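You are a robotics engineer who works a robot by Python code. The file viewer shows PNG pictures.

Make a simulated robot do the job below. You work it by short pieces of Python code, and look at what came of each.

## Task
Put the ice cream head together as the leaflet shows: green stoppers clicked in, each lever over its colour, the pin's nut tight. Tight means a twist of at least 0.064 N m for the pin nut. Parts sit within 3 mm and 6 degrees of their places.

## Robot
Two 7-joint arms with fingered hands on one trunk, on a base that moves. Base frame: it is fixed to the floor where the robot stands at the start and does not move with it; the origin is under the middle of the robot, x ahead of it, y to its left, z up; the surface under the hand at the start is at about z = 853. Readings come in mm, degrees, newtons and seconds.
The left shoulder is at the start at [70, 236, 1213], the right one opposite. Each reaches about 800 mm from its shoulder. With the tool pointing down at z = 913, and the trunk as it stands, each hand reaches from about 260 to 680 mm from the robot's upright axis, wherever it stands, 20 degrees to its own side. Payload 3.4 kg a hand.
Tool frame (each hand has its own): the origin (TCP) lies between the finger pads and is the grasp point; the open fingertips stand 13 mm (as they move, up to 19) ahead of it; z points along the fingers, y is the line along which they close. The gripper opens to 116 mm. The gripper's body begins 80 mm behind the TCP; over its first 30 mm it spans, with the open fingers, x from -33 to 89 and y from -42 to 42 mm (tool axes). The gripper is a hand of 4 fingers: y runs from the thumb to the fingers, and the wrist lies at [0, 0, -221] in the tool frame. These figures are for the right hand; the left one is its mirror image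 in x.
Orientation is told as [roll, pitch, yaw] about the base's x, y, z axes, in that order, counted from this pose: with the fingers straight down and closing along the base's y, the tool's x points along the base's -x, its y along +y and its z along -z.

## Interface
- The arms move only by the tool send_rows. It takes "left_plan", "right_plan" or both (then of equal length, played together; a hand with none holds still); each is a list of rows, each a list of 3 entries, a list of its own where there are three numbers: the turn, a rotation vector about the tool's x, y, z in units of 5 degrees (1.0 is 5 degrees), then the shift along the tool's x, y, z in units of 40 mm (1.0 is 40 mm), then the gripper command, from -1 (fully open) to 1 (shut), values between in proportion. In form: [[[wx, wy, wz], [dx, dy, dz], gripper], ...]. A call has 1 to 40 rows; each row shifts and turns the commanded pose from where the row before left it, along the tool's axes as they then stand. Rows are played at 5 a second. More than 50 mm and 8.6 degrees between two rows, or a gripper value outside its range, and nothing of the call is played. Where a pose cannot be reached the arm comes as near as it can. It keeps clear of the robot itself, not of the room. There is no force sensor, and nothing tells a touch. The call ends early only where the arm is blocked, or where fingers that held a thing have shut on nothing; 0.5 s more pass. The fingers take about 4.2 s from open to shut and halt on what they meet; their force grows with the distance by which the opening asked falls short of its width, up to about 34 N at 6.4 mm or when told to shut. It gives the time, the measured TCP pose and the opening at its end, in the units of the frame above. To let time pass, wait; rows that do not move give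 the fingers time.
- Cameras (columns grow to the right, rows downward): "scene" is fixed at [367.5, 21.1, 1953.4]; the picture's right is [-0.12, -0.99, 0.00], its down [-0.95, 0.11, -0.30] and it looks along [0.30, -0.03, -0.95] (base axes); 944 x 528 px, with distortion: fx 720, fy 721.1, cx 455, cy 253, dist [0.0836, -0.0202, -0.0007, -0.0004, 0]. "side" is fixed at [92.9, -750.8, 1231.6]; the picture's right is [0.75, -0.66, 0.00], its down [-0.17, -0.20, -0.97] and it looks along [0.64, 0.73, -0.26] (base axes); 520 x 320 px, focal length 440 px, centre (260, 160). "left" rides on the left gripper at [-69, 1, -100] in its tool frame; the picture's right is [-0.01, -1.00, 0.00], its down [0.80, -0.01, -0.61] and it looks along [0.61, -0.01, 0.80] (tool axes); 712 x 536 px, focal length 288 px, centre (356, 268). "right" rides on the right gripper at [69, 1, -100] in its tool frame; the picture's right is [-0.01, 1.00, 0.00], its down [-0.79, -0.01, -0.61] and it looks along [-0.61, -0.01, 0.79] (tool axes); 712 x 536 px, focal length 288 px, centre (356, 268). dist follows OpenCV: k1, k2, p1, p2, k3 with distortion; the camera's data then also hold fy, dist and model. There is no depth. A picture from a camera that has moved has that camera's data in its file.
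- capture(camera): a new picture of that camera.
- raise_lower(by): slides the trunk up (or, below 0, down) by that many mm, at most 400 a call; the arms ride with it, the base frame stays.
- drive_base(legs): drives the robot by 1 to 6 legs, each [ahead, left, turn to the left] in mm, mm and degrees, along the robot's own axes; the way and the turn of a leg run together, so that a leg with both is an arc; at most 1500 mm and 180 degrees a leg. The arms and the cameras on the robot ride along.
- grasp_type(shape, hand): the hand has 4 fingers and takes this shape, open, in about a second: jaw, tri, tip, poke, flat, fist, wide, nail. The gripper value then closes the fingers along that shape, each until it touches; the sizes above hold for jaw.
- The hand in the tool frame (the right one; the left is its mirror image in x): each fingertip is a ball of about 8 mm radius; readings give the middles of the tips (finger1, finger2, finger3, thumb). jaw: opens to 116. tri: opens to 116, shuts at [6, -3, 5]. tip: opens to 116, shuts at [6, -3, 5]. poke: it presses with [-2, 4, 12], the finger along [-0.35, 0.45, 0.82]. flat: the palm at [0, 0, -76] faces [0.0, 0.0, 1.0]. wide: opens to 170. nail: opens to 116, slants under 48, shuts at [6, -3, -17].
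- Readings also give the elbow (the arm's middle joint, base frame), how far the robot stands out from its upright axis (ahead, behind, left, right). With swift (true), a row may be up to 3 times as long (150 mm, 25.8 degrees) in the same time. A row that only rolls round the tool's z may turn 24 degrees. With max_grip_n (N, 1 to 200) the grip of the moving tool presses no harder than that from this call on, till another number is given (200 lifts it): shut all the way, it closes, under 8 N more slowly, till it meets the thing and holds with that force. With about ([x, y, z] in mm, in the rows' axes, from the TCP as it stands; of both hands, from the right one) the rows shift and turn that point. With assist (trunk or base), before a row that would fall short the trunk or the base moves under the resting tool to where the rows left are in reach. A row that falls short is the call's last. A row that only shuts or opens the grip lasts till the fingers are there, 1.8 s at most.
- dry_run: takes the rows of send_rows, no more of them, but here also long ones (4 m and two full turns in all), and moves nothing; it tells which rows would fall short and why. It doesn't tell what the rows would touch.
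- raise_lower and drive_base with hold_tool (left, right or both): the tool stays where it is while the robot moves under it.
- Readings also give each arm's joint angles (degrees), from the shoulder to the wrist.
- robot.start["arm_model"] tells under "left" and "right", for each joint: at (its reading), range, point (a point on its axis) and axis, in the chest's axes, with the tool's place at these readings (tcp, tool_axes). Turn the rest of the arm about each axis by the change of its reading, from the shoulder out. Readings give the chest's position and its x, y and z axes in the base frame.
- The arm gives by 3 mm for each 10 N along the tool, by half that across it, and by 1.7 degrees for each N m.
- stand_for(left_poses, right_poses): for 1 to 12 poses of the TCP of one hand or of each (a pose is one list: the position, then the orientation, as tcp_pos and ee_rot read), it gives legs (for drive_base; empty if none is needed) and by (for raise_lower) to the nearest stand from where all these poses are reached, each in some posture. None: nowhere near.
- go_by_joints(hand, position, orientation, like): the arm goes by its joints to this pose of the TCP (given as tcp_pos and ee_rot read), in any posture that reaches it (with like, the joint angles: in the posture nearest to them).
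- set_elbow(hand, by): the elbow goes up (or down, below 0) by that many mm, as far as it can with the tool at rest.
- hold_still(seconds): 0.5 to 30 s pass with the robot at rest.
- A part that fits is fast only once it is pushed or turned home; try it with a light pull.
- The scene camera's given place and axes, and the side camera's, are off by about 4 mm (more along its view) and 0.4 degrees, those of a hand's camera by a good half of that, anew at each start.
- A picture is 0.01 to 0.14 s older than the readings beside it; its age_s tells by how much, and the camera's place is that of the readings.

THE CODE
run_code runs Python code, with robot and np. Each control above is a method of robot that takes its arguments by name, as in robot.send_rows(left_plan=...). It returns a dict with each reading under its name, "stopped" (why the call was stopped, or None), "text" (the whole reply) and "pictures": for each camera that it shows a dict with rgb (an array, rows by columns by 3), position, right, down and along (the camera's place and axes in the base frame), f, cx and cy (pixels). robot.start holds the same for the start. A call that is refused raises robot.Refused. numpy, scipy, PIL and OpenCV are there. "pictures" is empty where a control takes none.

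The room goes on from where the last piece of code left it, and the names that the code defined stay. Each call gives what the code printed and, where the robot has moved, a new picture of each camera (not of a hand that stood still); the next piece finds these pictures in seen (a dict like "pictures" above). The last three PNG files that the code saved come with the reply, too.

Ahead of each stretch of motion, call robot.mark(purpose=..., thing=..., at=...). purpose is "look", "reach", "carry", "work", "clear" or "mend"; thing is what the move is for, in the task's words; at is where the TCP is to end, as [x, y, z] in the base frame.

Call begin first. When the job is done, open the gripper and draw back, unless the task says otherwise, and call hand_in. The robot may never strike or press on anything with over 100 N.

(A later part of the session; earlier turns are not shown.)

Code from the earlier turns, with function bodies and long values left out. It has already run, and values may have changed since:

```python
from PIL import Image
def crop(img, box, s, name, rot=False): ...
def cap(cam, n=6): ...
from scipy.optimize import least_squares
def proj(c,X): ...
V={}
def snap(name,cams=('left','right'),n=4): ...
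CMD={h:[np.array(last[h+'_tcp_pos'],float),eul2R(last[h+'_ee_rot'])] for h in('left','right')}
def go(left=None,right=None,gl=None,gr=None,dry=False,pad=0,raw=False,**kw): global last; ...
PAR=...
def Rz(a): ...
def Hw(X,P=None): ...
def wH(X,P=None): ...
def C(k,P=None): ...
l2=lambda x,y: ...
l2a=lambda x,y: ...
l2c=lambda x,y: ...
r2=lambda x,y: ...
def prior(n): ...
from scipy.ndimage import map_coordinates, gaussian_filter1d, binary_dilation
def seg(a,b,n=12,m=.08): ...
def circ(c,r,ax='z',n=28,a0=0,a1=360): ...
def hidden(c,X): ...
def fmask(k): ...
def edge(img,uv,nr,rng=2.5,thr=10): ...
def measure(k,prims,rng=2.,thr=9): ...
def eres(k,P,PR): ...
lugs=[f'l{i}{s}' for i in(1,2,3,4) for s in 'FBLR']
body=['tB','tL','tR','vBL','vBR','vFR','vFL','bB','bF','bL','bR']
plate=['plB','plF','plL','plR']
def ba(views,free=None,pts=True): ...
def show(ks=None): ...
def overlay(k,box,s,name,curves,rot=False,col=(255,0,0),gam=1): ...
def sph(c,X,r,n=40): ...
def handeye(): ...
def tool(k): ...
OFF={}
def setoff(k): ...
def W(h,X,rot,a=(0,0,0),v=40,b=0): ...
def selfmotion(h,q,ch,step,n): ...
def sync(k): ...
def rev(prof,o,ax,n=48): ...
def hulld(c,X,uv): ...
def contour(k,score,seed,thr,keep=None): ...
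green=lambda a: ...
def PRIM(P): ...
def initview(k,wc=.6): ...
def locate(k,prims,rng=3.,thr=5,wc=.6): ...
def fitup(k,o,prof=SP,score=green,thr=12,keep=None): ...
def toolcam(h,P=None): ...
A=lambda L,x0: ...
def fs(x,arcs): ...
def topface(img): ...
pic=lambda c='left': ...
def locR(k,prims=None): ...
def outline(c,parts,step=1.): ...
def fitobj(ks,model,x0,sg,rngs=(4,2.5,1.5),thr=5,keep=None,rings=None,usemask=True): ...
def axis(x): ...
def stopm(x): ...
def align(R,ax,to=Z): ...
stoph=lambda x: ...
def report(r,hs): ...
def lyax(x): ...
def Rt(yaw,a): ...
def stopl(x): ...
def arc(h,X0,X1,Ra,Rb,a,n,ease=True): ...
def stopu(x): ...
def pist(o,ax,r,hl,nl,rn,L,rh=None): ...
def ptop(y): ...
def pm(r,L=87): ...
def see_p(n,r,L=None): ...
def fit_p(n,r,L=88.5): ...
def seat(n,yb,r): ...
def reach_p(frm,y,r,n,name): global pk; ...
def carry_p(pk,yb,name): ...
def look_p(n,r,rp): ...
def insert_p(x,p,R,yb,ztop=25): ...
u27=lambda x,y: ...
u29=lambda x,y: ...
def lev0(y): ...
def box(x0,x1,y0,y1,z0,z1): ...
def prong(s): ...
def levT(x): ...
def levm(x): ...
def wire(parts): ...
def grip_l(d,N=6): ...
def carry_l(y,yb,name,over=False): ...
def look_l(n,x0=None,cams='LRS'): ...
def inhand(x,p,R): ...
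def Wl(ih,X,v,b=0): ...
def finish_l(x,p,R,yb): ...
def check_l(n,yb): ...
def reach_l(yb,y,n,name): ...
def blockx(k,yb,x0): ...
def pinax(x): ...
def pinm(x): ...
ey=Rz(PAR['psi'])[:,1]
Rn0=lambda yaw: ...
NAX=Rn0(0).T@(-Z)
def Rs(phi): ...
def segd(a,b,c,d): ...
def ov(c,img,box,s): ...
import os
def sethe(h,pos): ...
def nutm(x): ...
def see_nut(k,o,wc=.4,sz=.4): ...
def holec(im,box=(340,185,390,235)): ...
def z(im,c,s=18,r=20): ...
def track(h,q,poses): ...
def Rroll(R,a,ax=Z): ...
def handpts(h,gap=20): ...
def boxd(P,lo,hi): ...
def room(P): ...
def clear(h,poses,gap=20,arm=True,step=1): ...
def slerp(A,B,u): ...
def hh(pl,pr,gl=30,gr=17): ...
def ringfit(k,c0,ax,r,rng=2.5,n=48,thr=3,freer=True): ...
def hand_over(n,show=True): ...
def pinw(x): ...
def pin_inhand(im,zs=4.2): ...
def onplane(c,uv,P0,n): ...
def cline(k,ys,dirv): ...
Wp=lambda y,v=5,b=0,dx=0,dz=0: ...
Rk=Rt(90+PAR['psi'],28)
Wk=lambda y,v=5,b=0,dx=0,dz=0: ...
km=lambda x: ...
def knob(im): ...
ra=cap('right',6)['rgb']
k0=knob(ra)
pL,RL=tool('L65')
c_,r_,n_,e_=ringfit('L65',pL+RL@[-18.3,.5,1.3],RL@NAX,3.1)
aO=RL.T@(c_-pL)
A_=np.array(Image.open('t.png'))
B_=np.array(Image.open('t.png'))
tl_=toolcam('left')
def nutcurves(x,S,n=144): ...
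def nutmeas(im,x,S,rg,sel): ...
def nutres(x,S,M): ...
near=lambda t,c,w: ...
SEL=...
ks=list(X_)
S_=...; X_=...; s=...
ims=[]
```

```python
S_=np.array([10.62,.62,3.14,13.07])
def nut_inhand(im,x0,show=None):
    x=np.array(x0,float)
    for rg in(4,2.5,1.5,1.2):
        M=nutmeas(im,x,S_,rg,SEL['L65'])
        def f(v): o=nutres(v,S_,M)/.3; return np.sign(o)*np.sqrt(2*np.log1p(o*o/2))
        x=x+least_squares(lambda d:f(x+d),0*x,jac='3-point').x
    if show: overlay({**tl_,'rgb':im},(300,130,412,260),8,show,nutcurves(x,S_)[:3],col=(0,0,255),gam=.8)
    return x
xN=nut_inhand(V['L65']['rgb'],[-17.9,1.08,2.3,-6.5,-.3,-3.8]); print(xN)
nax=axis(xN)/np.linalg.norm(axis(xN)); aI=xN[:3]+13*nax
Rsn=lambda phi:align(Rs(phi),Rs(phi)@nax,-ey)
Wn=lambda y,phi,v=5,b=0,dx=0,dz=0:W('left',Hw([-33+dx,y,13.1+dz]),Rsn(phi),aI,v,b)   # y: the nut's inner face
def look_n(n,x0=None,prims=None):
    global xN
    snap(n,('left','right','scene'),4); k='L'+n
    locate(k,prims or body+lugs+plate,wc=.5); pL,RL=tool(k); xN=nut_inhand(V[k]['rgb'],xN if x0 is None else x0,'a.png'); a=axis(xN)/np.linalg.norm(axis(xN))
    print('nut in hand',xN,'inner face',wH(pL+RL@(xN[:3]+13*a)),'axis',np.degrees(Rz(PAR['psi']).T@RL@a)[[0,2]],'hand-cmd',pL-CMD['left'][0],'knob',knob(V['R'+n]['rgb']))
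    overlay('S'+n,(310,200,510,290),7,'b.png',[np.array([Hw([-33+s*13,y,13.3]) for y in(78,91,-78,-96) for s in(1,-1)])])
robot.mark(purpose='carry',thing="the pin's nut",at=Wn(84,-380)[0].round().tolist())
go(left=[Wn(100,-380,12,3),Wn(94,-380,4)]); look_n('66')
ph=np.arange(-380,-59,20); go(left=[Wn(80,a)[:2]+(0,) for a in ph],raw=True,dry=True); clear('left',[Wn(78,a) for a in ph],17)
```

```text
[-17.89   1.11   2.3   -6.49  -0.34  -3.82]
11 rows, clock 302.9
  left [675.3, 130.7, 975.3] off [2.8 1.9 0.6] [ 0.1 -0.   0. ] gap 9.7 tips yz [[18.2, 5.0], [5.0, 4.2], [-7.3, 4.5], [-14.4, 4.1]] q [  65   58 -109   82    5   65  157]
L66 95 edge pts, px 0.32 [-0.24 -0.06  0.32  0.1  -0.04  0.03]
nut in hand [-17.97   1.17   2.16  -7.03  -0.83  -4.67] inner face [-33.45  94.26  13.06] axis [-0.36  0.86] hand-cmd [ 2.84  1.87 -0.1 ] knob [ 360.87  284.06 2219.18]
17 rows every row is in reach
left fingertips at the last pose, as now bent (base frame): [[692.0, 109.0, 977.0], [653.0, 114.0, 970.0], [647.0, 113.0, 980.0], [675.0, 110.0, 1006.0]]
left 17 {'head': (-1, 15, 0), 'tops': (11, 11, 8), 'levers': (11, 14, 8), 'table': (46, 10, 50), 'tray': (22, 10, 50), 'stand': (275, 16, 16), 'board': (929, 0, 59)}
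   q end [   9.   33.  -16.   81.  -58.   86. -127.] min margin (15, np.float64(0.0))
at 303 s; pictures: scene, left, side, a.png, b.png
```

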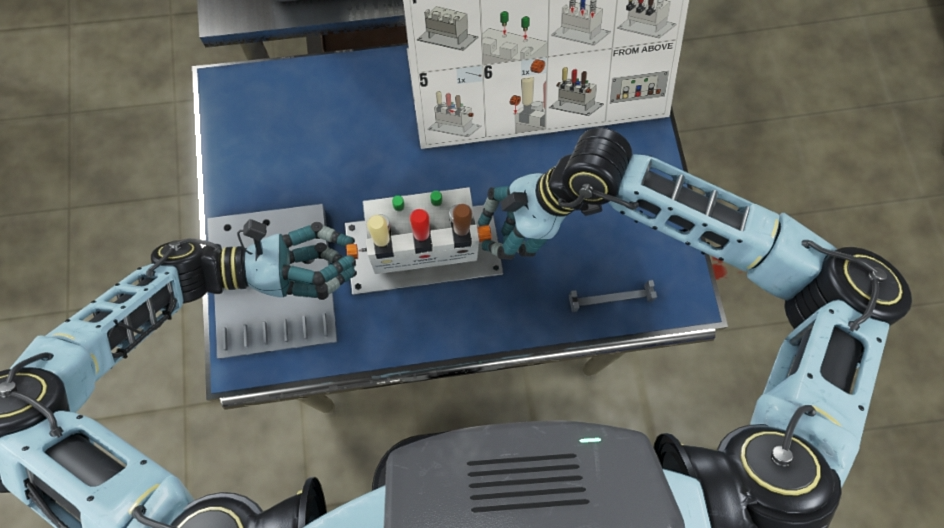

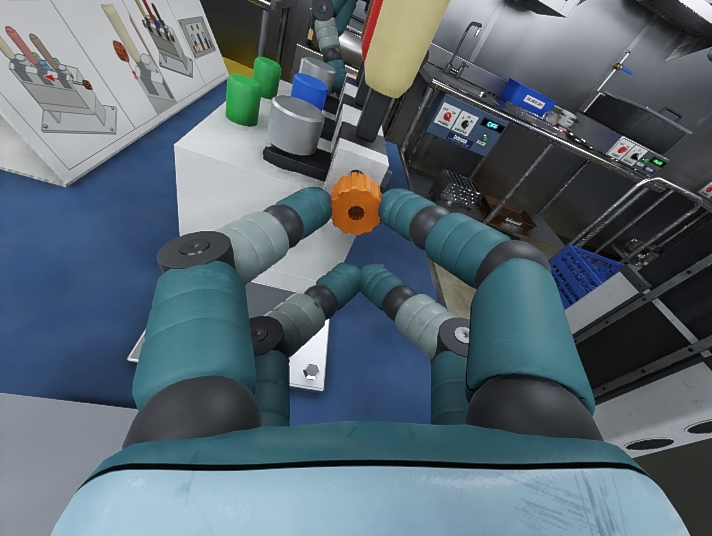

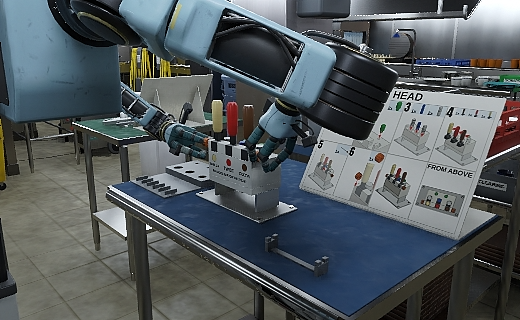

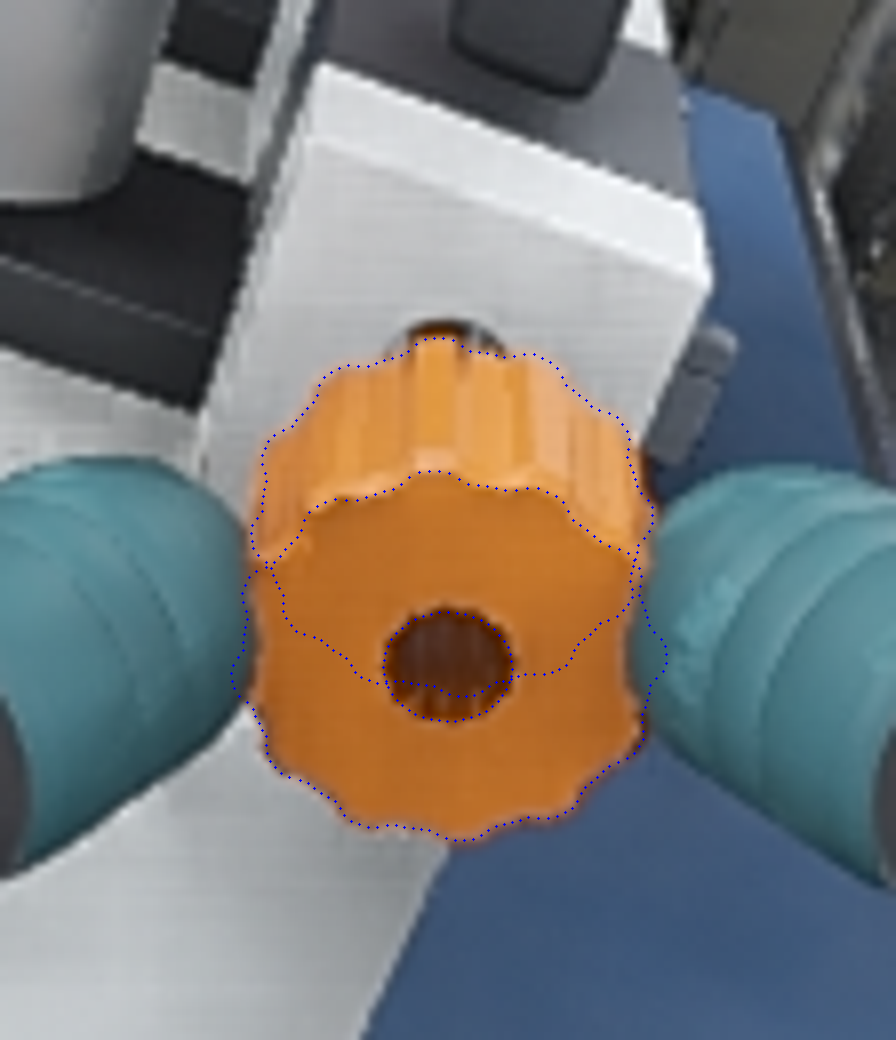

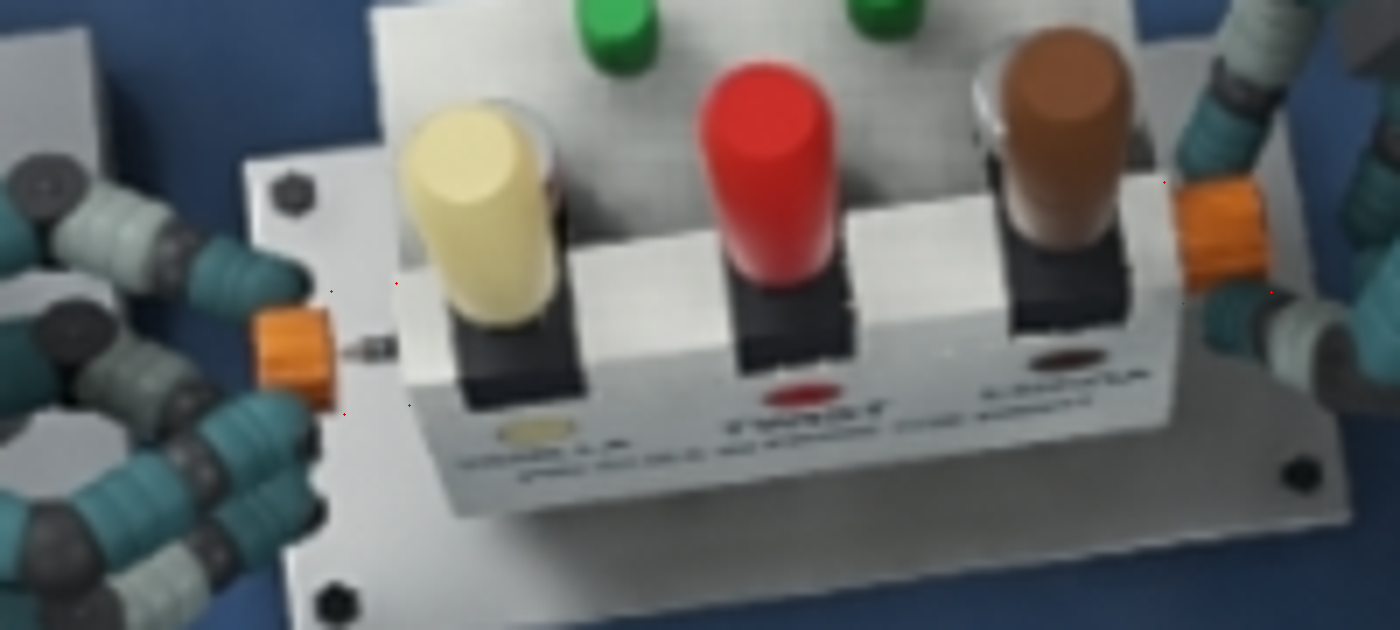

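```python
OFF['left']=(np.array([3.0,1.85,0.05]),OFF['left'][1])
go(left=[Wn(81.5,-380,2)]); look_n('67')
```

```text
7 rows, clock 304.8
  left [674.8, 118.8, 975.7] off [1.8 2.6 0.8] [0.1 0.1 0.1] gap 9.5 tips yz [[18.2, 5.0], [5.0, 4.2], [-7.3, 4.5], [-16.2, 4.8]] q [  65   58 -109   83    6   63  157]
L67 87 edge pts, px 0.4 [-1.2   0.19  1.13  0.04 -0.02 -0.  ]
nut in hand [-17.9    0.77   1.9   -9.78  -0.24  -4.55] inner face [-33.11  82.95  14.2 ] axis [1.21 3.2 ] hand-cmd [2.91 2.84 0.25] knob [ 360.62  282.86 2284.28]
at 305 s; pictures: scene, left, side, a.png, b.png
```

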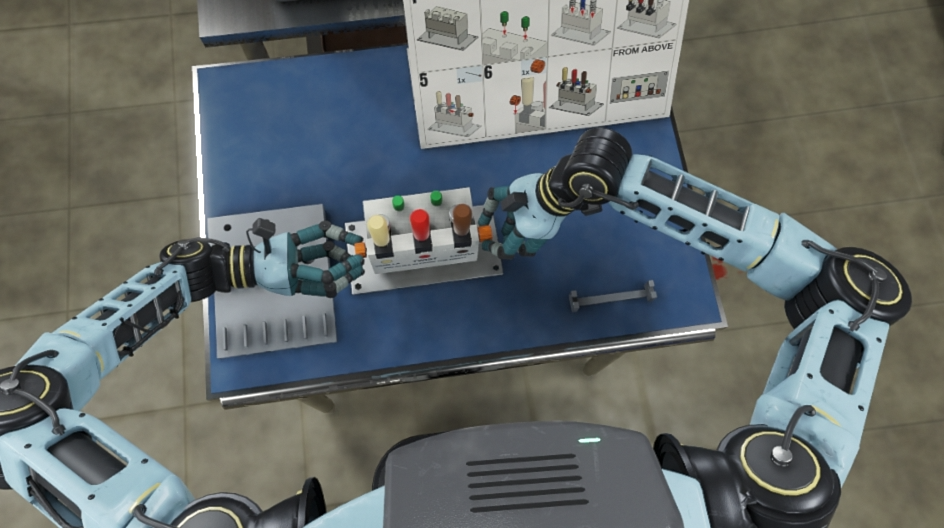

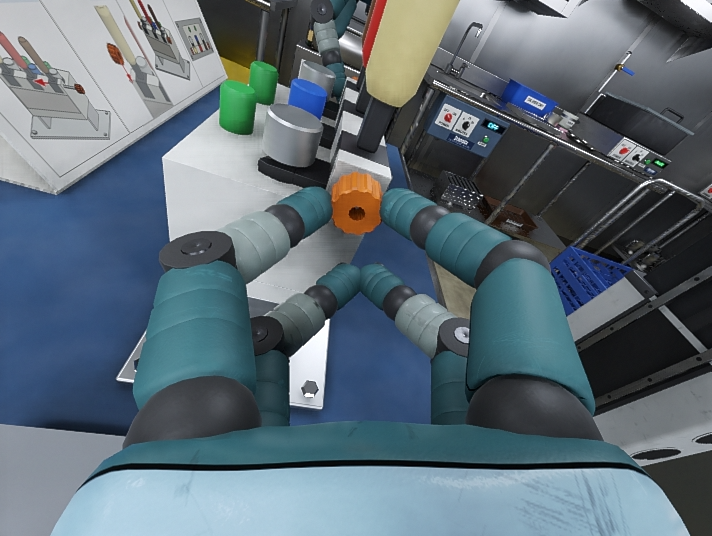

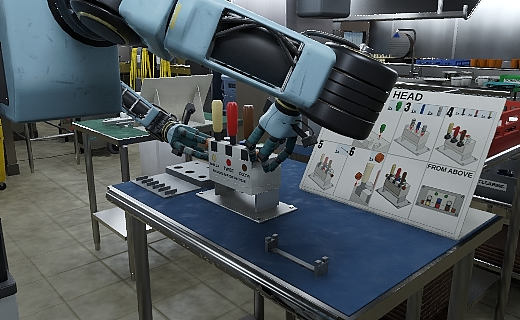

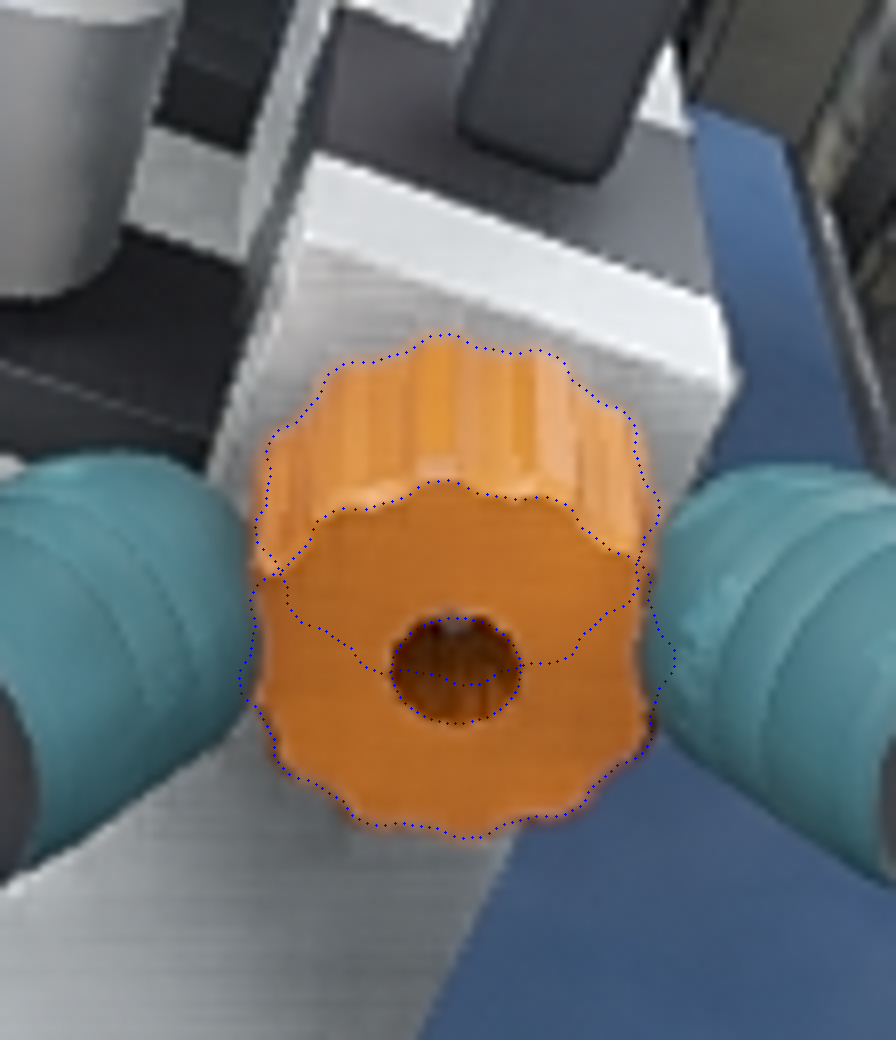

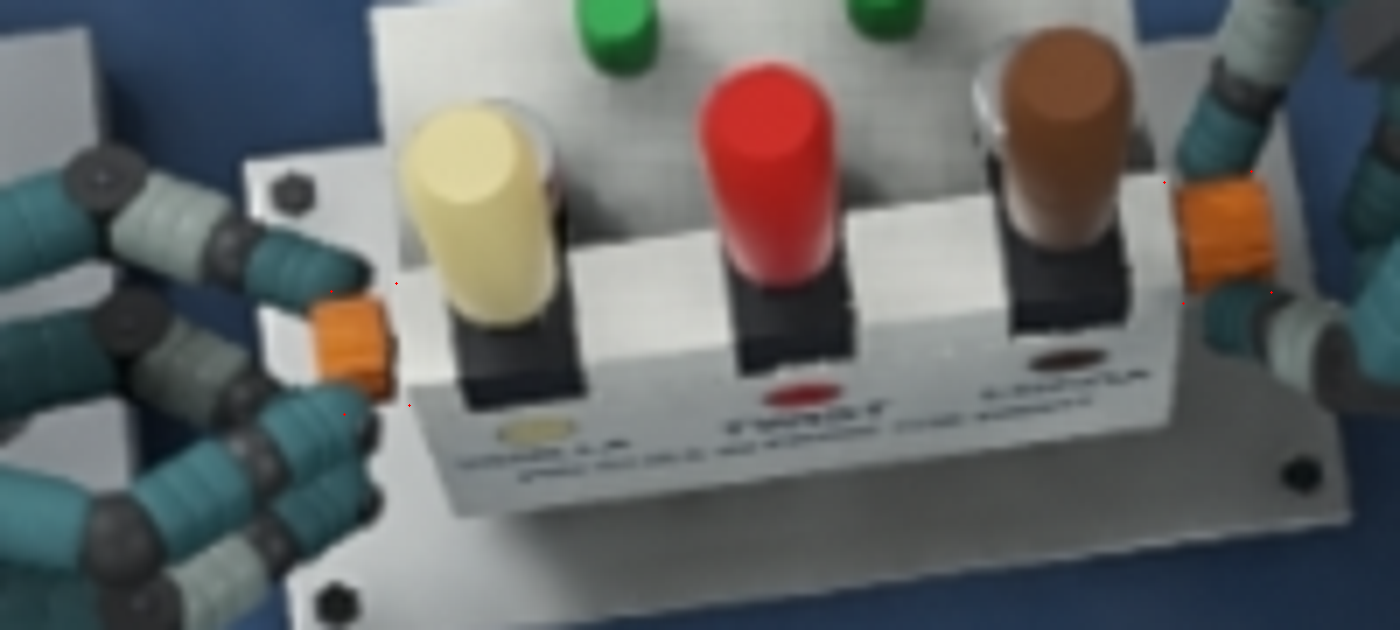

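```python
def turn(ph0,ph1,y0,y1,o0=(0,0),o1=(0,0),step=8.0,**kw):
    n=int(np.ceil(abs(ph1-ph0)/step))+1; w=np.ones(n); w[0]=w[-1]=.5; u=np.cumsum(w)/w.sum(); uo=np.clip(u*3,0,1)
    return go(left=[Wn(y0+(y1-y0)*a,ph0+(ph1-ph0)*a,dx=o0[0]+(o1[0]-o0[0])*b,dz=o0[1]+(o1[1]-o0[1])*b)[:2]+(0,) for a,b in zip(u,uo)],raw=True,**kw)
robot.mark(purpose='work',thing="the pin's nut",at=Wn(81,-260)[0].round().tolist())
turn(-380,-260,81.5,81.0,(0,0),(0,.7)); look_n('68')
Image.fromarray(np.hstack([np.array(Image.fromarray((255*(V[k]['rgb']/255)**.8).astype(np.uint8)).crop((315,240,405,330)).resize((450,450),Image.BICUBIC)) for k in ('R66','R67','R68')])).save('c.png')
```

```text
16 rows, clock 308.5
  left [700.4, 119.9, 994.2] off [2.8 3.8 0.6] [ 0.1 -0.1  0.1] gap 9.5 tips yz [[18.2, 5.0], [5.0, 4.2], [-7.3, 4.5], [-16.2, 4.8]] q [ 43  58 -81  82   1  62  40]
L68 92 edge pts, px 0.55 [-0.33  1.2   0.3  -0.24 -0.01  0.02]
nut in hand [-17.88   0.72   2.23  -9.92  -0.78  -6.2 ] inner face [-33.5   81.93  12.93] axis [-3.37 -0.88] hand-cmd [ 3.18  2.68 -0.23] knob [ 360.88  282.53 2299.73]
at 308 s; pictures: scene, left, side, a.png, b.png, c.png
```

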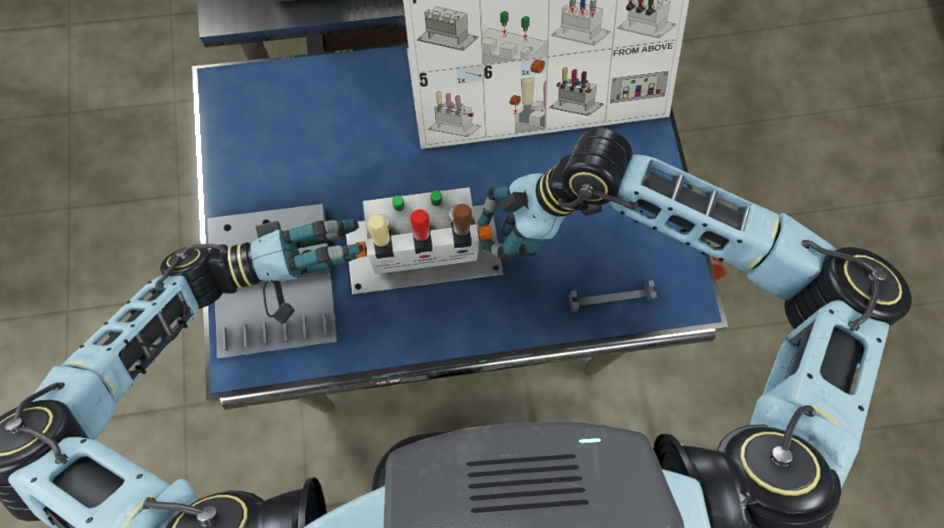

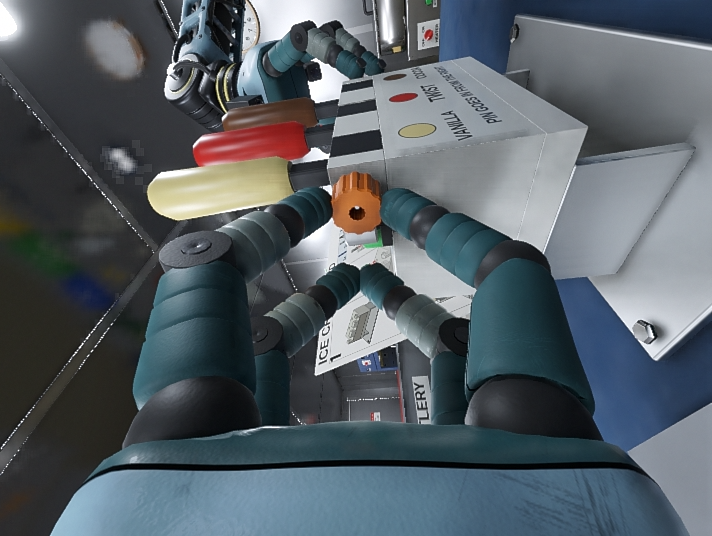

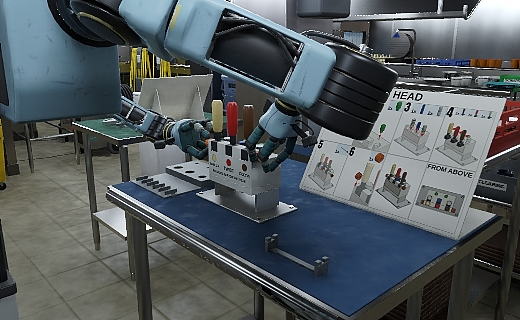

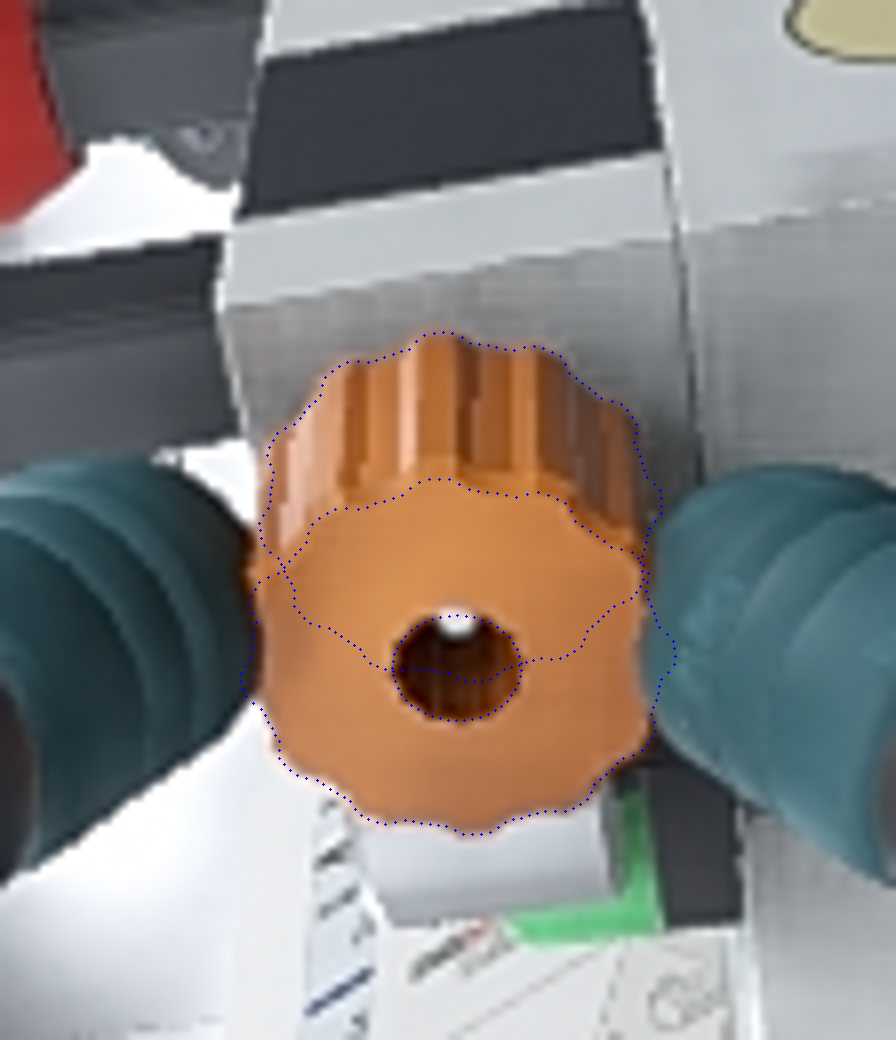

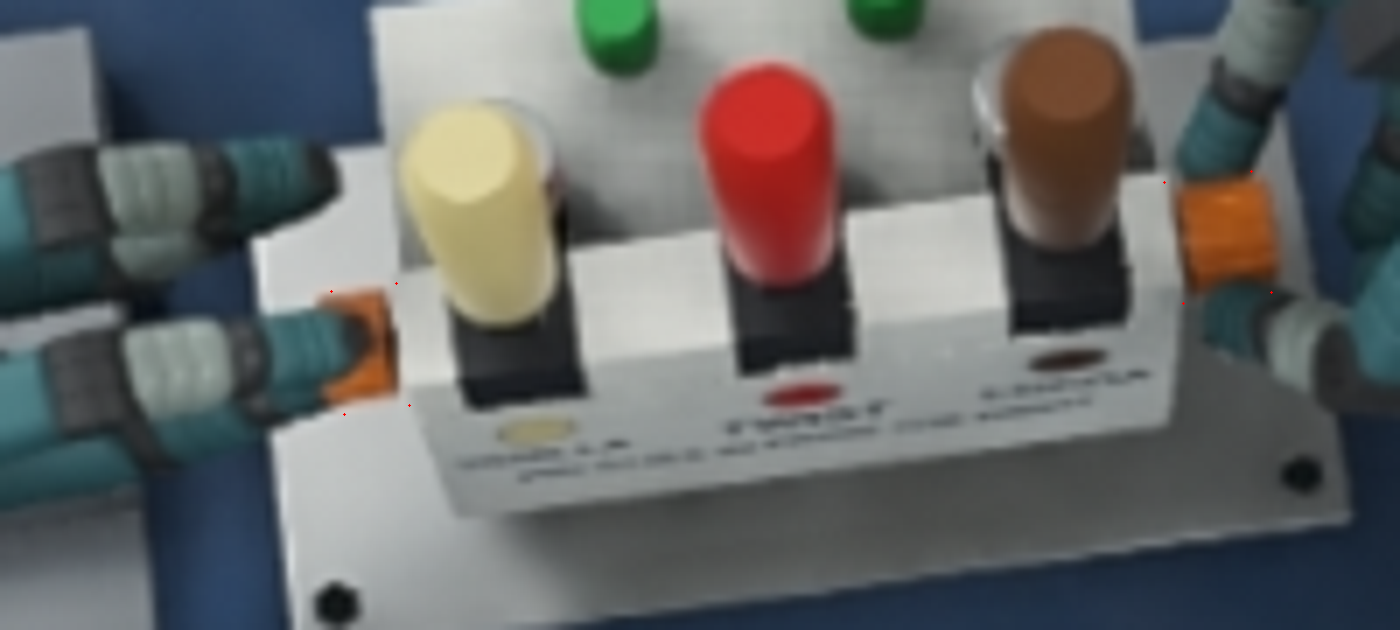

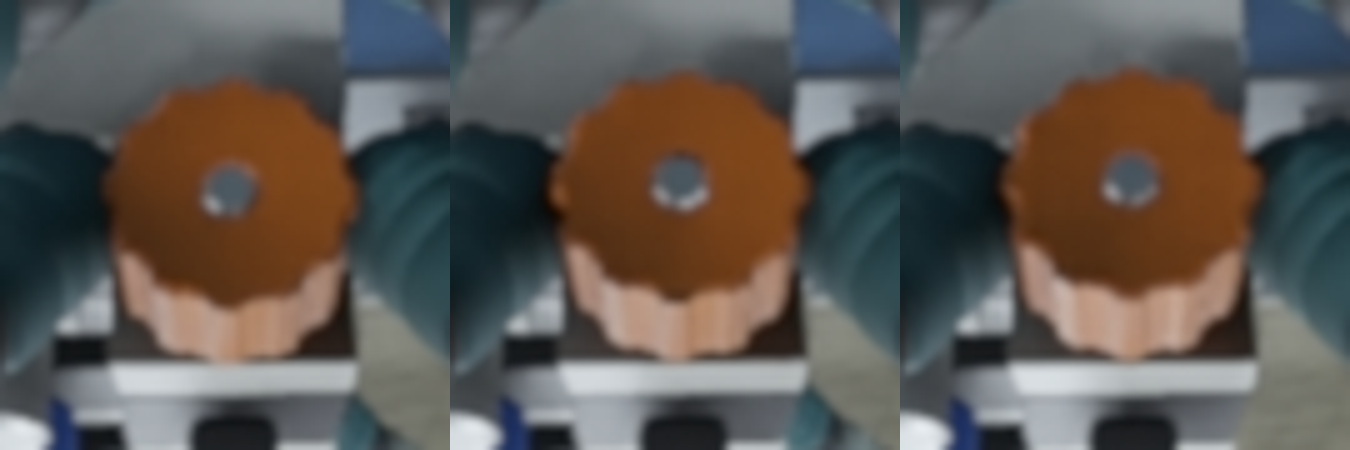

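```python
def turn2(ph0,ph1,y0,y1,xnew=None,o0=(0,0),o1=(0,0),step=8.0,rpush=0,**kw):
    global nax,aI
    n=int(np.ceil(abs(ph1-ph0)/step))+1; w=np.ones(n); w[0]=w[-1]=.5; u=np.cumsum(w)/w.sum(); uo=np.clip(u*2.5,0,1); n0,a0=nax.copy(),aI.copy()
    n1,a1=(n0,a0) if xnew is None else (axis(xnew)/np.linalg.norm(axis(xnew)),xnew[:3]+13*axis(xnew)/np.linalg.norm(axis(xnew))); ps=[]
    for a,b in zip(u,uo):
        nax=n0+(n1-n0)*b; aI=a0+(a1-a0)*b
        ps.append(Wn(y0+(y1-y0)*a,ph0+(ph1-ph0)*a,dx=o0[0]+(o1[0]-o0[0])*b,dz=o0[1]+(o1[1]-o0[1])*b)[:2]+(0,))
    return go(left=ps,right=[(CMD['right'][0]+ey*rpush*b,CMD['right'][1],0) for b in uo],raw=True,**kw)
def strip(ns):
    Image.fromarray(np.vstack([np.hstack([np.array(Image.fromarray((255*(V[c+n]['rgb']/255)**.8).astype(np.uint8)).crop(b).resize((450,450),Image.BICUBIC)) for n in ns]) for c,b in(('R',(315,240,405,330)),('L',(312,160,402,250)))])).save('c.png')
turn2(-260,-140,81,80.8,xN,(0,.7),(0.2,.6),rpush=.8,max_grip_n=7); look_n('69'); strip(['67','68','69'])
```

```text
16 rows, clock 312.9
  left [673.1, 118.8, 1005.8] off [3.3 2.4 0.5] [-0.   0.4  0.1] gap 9.5 tips yz [[17.8, 5.1], [5.0, 4.2], [-7.3, 4.5], [-15.1, 3.7]] q [ 31  49 -58  73 -18  80 -68]
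  right [687.1, -87.4, 984.7] off [-0.5 -2.7 -1.4] [-0.1 -0.1  0.1] gap 5.7 tips yz [[8.2, 3.8], [16.8, 5.6], [-16.8, 4.7], [-4.7, 4.5]] q [ 56  46 -68 108 -97  71  54]
L69 31 edge pts, px 0.19 [-0.2   0.4   0.14  0.03 -0.01  0.05]
nut in hand [-18.36   0.85   0.53 -13.64  -0.67  -4.82] inner face [-31.85  83.38  11.99] axis [ 2.24 -2.44] hand-cmd [ 3.05  2.95 -0.46] knob [ 360.88  281.36 2341.76]
at 313 s; pictures: scene, left, side, a.png, b.png, c.png
```

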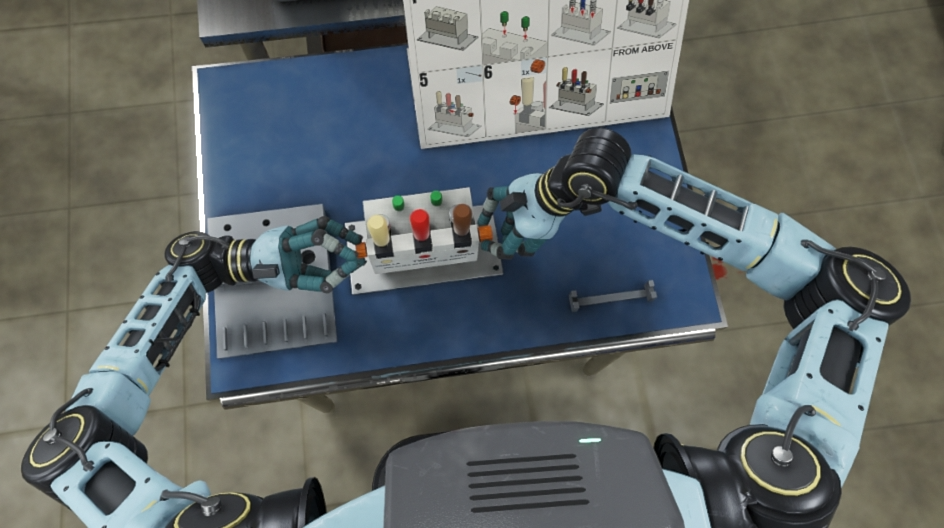

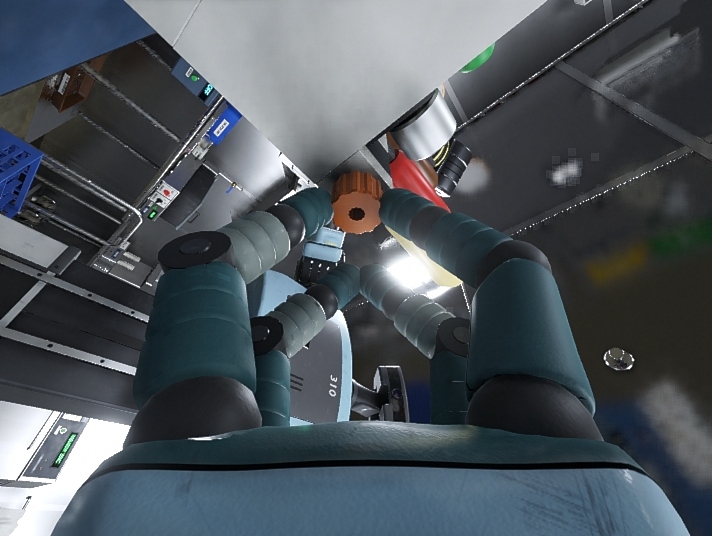

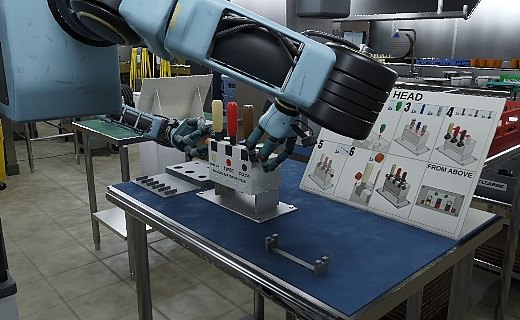

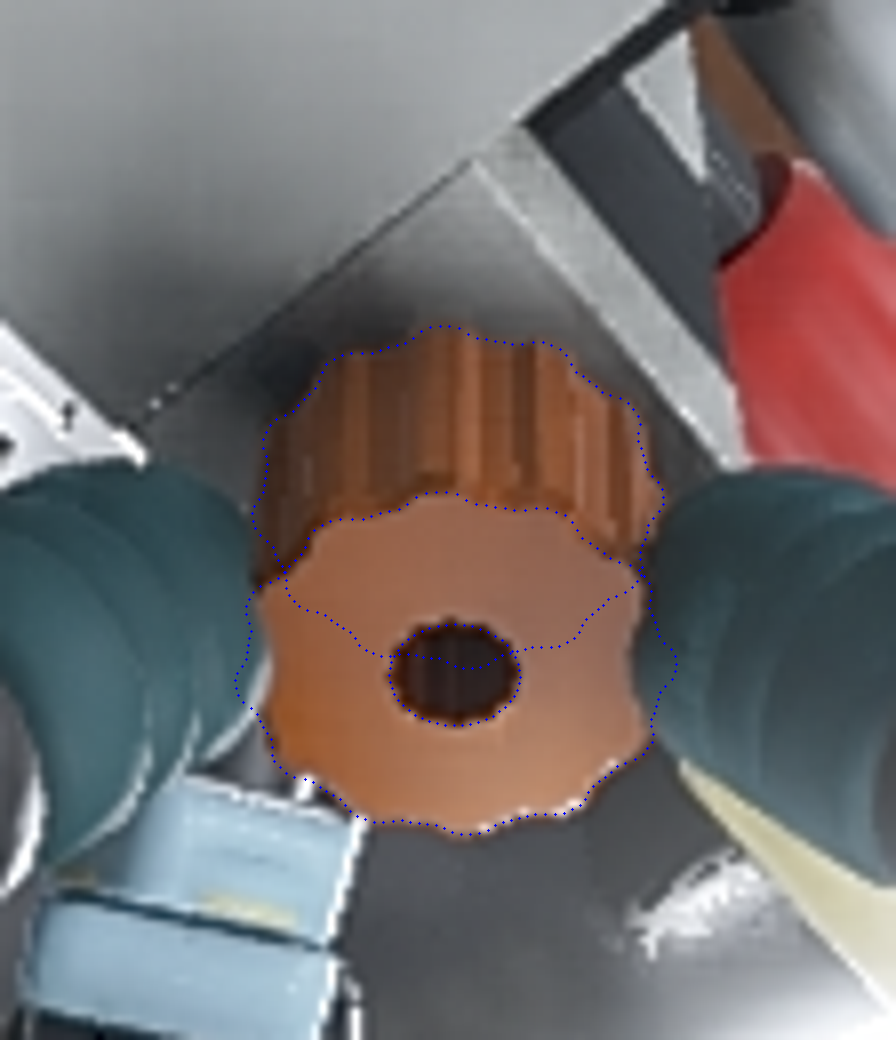

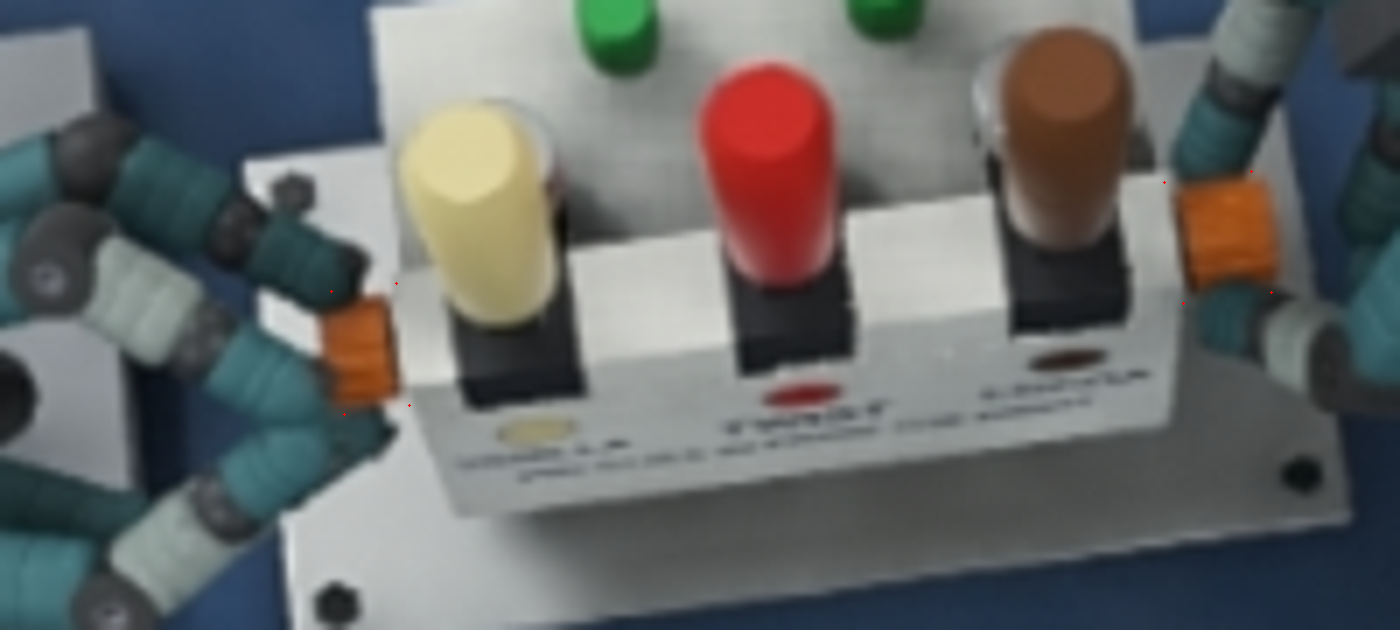

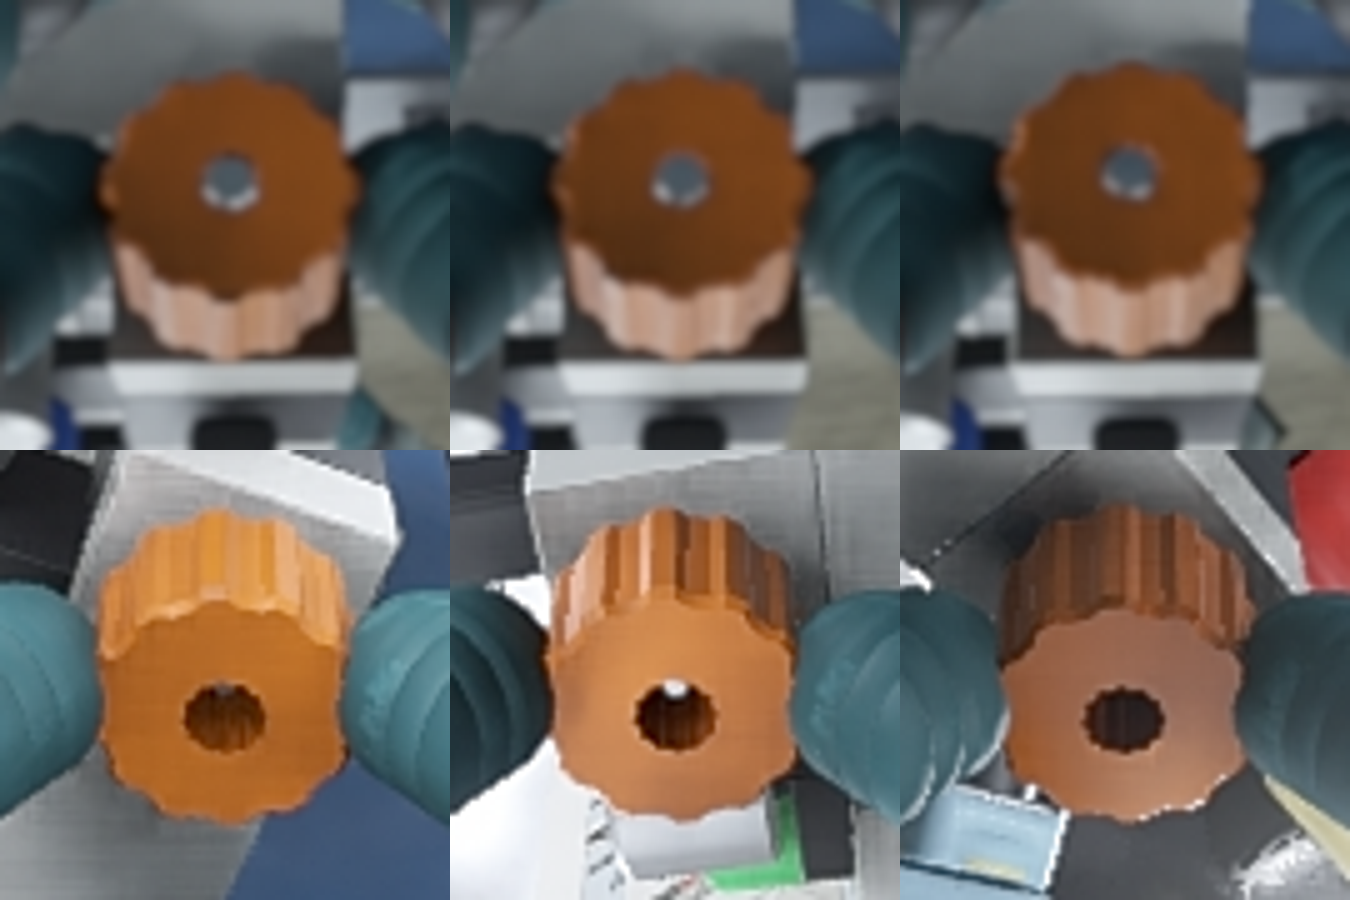

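```python
def yprof(k,y0,y1,xs,z=20):
    c=C(k); ys=np.arange(y0,y1,.1); im=c['rgb']; lin=(im/255)**2.2
    P=np.array([[Hw([-33+x,y,z]) for y in ys] for x in xs]); u=proj(c,P.reshape(-1,3))-.5
    return ys,np.stack([map_coordinates(im[...,ch],u.T[::-1],order=3).reshape(len(xs),-1).mean(0) for ch in range(3)],1)
def ends(k):
    o=[]
    for y0,y1 in((72,112),(-106,-72)):
        ys,pr=yprof(k,y0,y1,np.arange(-3,3.1,1),23); g=pr[:,0]-pr[:,2]; m=ys[g>.5*g.max()]; o+=[m.min(),m.max()]
    return np.round(o+[o[1]-o[2],(o[0]+o[1]-o[2]-o[3])/2],2)
for n in('65','66','67','68','69'): print(n,ends('S'+n))
snap('69',('side',),6)
Image.fromarray(np.vstack([np.hstack([np.array(Image.fromarray(V['S'+n]['rgb'].astype(np.uint8)).crop(b).resize((360,360),Image.BICUBIC)) for n in('66','67','68','69')]) for b in((343,235,373,265),(469,218,499,248))])).save('a.png')
crop(255*(V['D69']['rgb']/255)**.8,(180,110,290,190),11,'b.png')
crop(255*(cap('left',12)['rgb']/255)**.45,(337,195,377,235),20,'c.png')
```

```text
65 [ 72.   77.5 -95.5 -78.8 173.  161.9]
66 [ 91.6 105.6 -95.4 -78.8 201.  185.7]
67 [ 80.6   94.4  -96.9  -79.6  191.3  175.75]
68 [ 79.4   84.2  -97.2  -79.7  181.4  170.25]
69 [ 80.    92.3  -97.4  -80.   189.7  174.85]
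at 313 s; pictures: a.png, b.png, c.png
```

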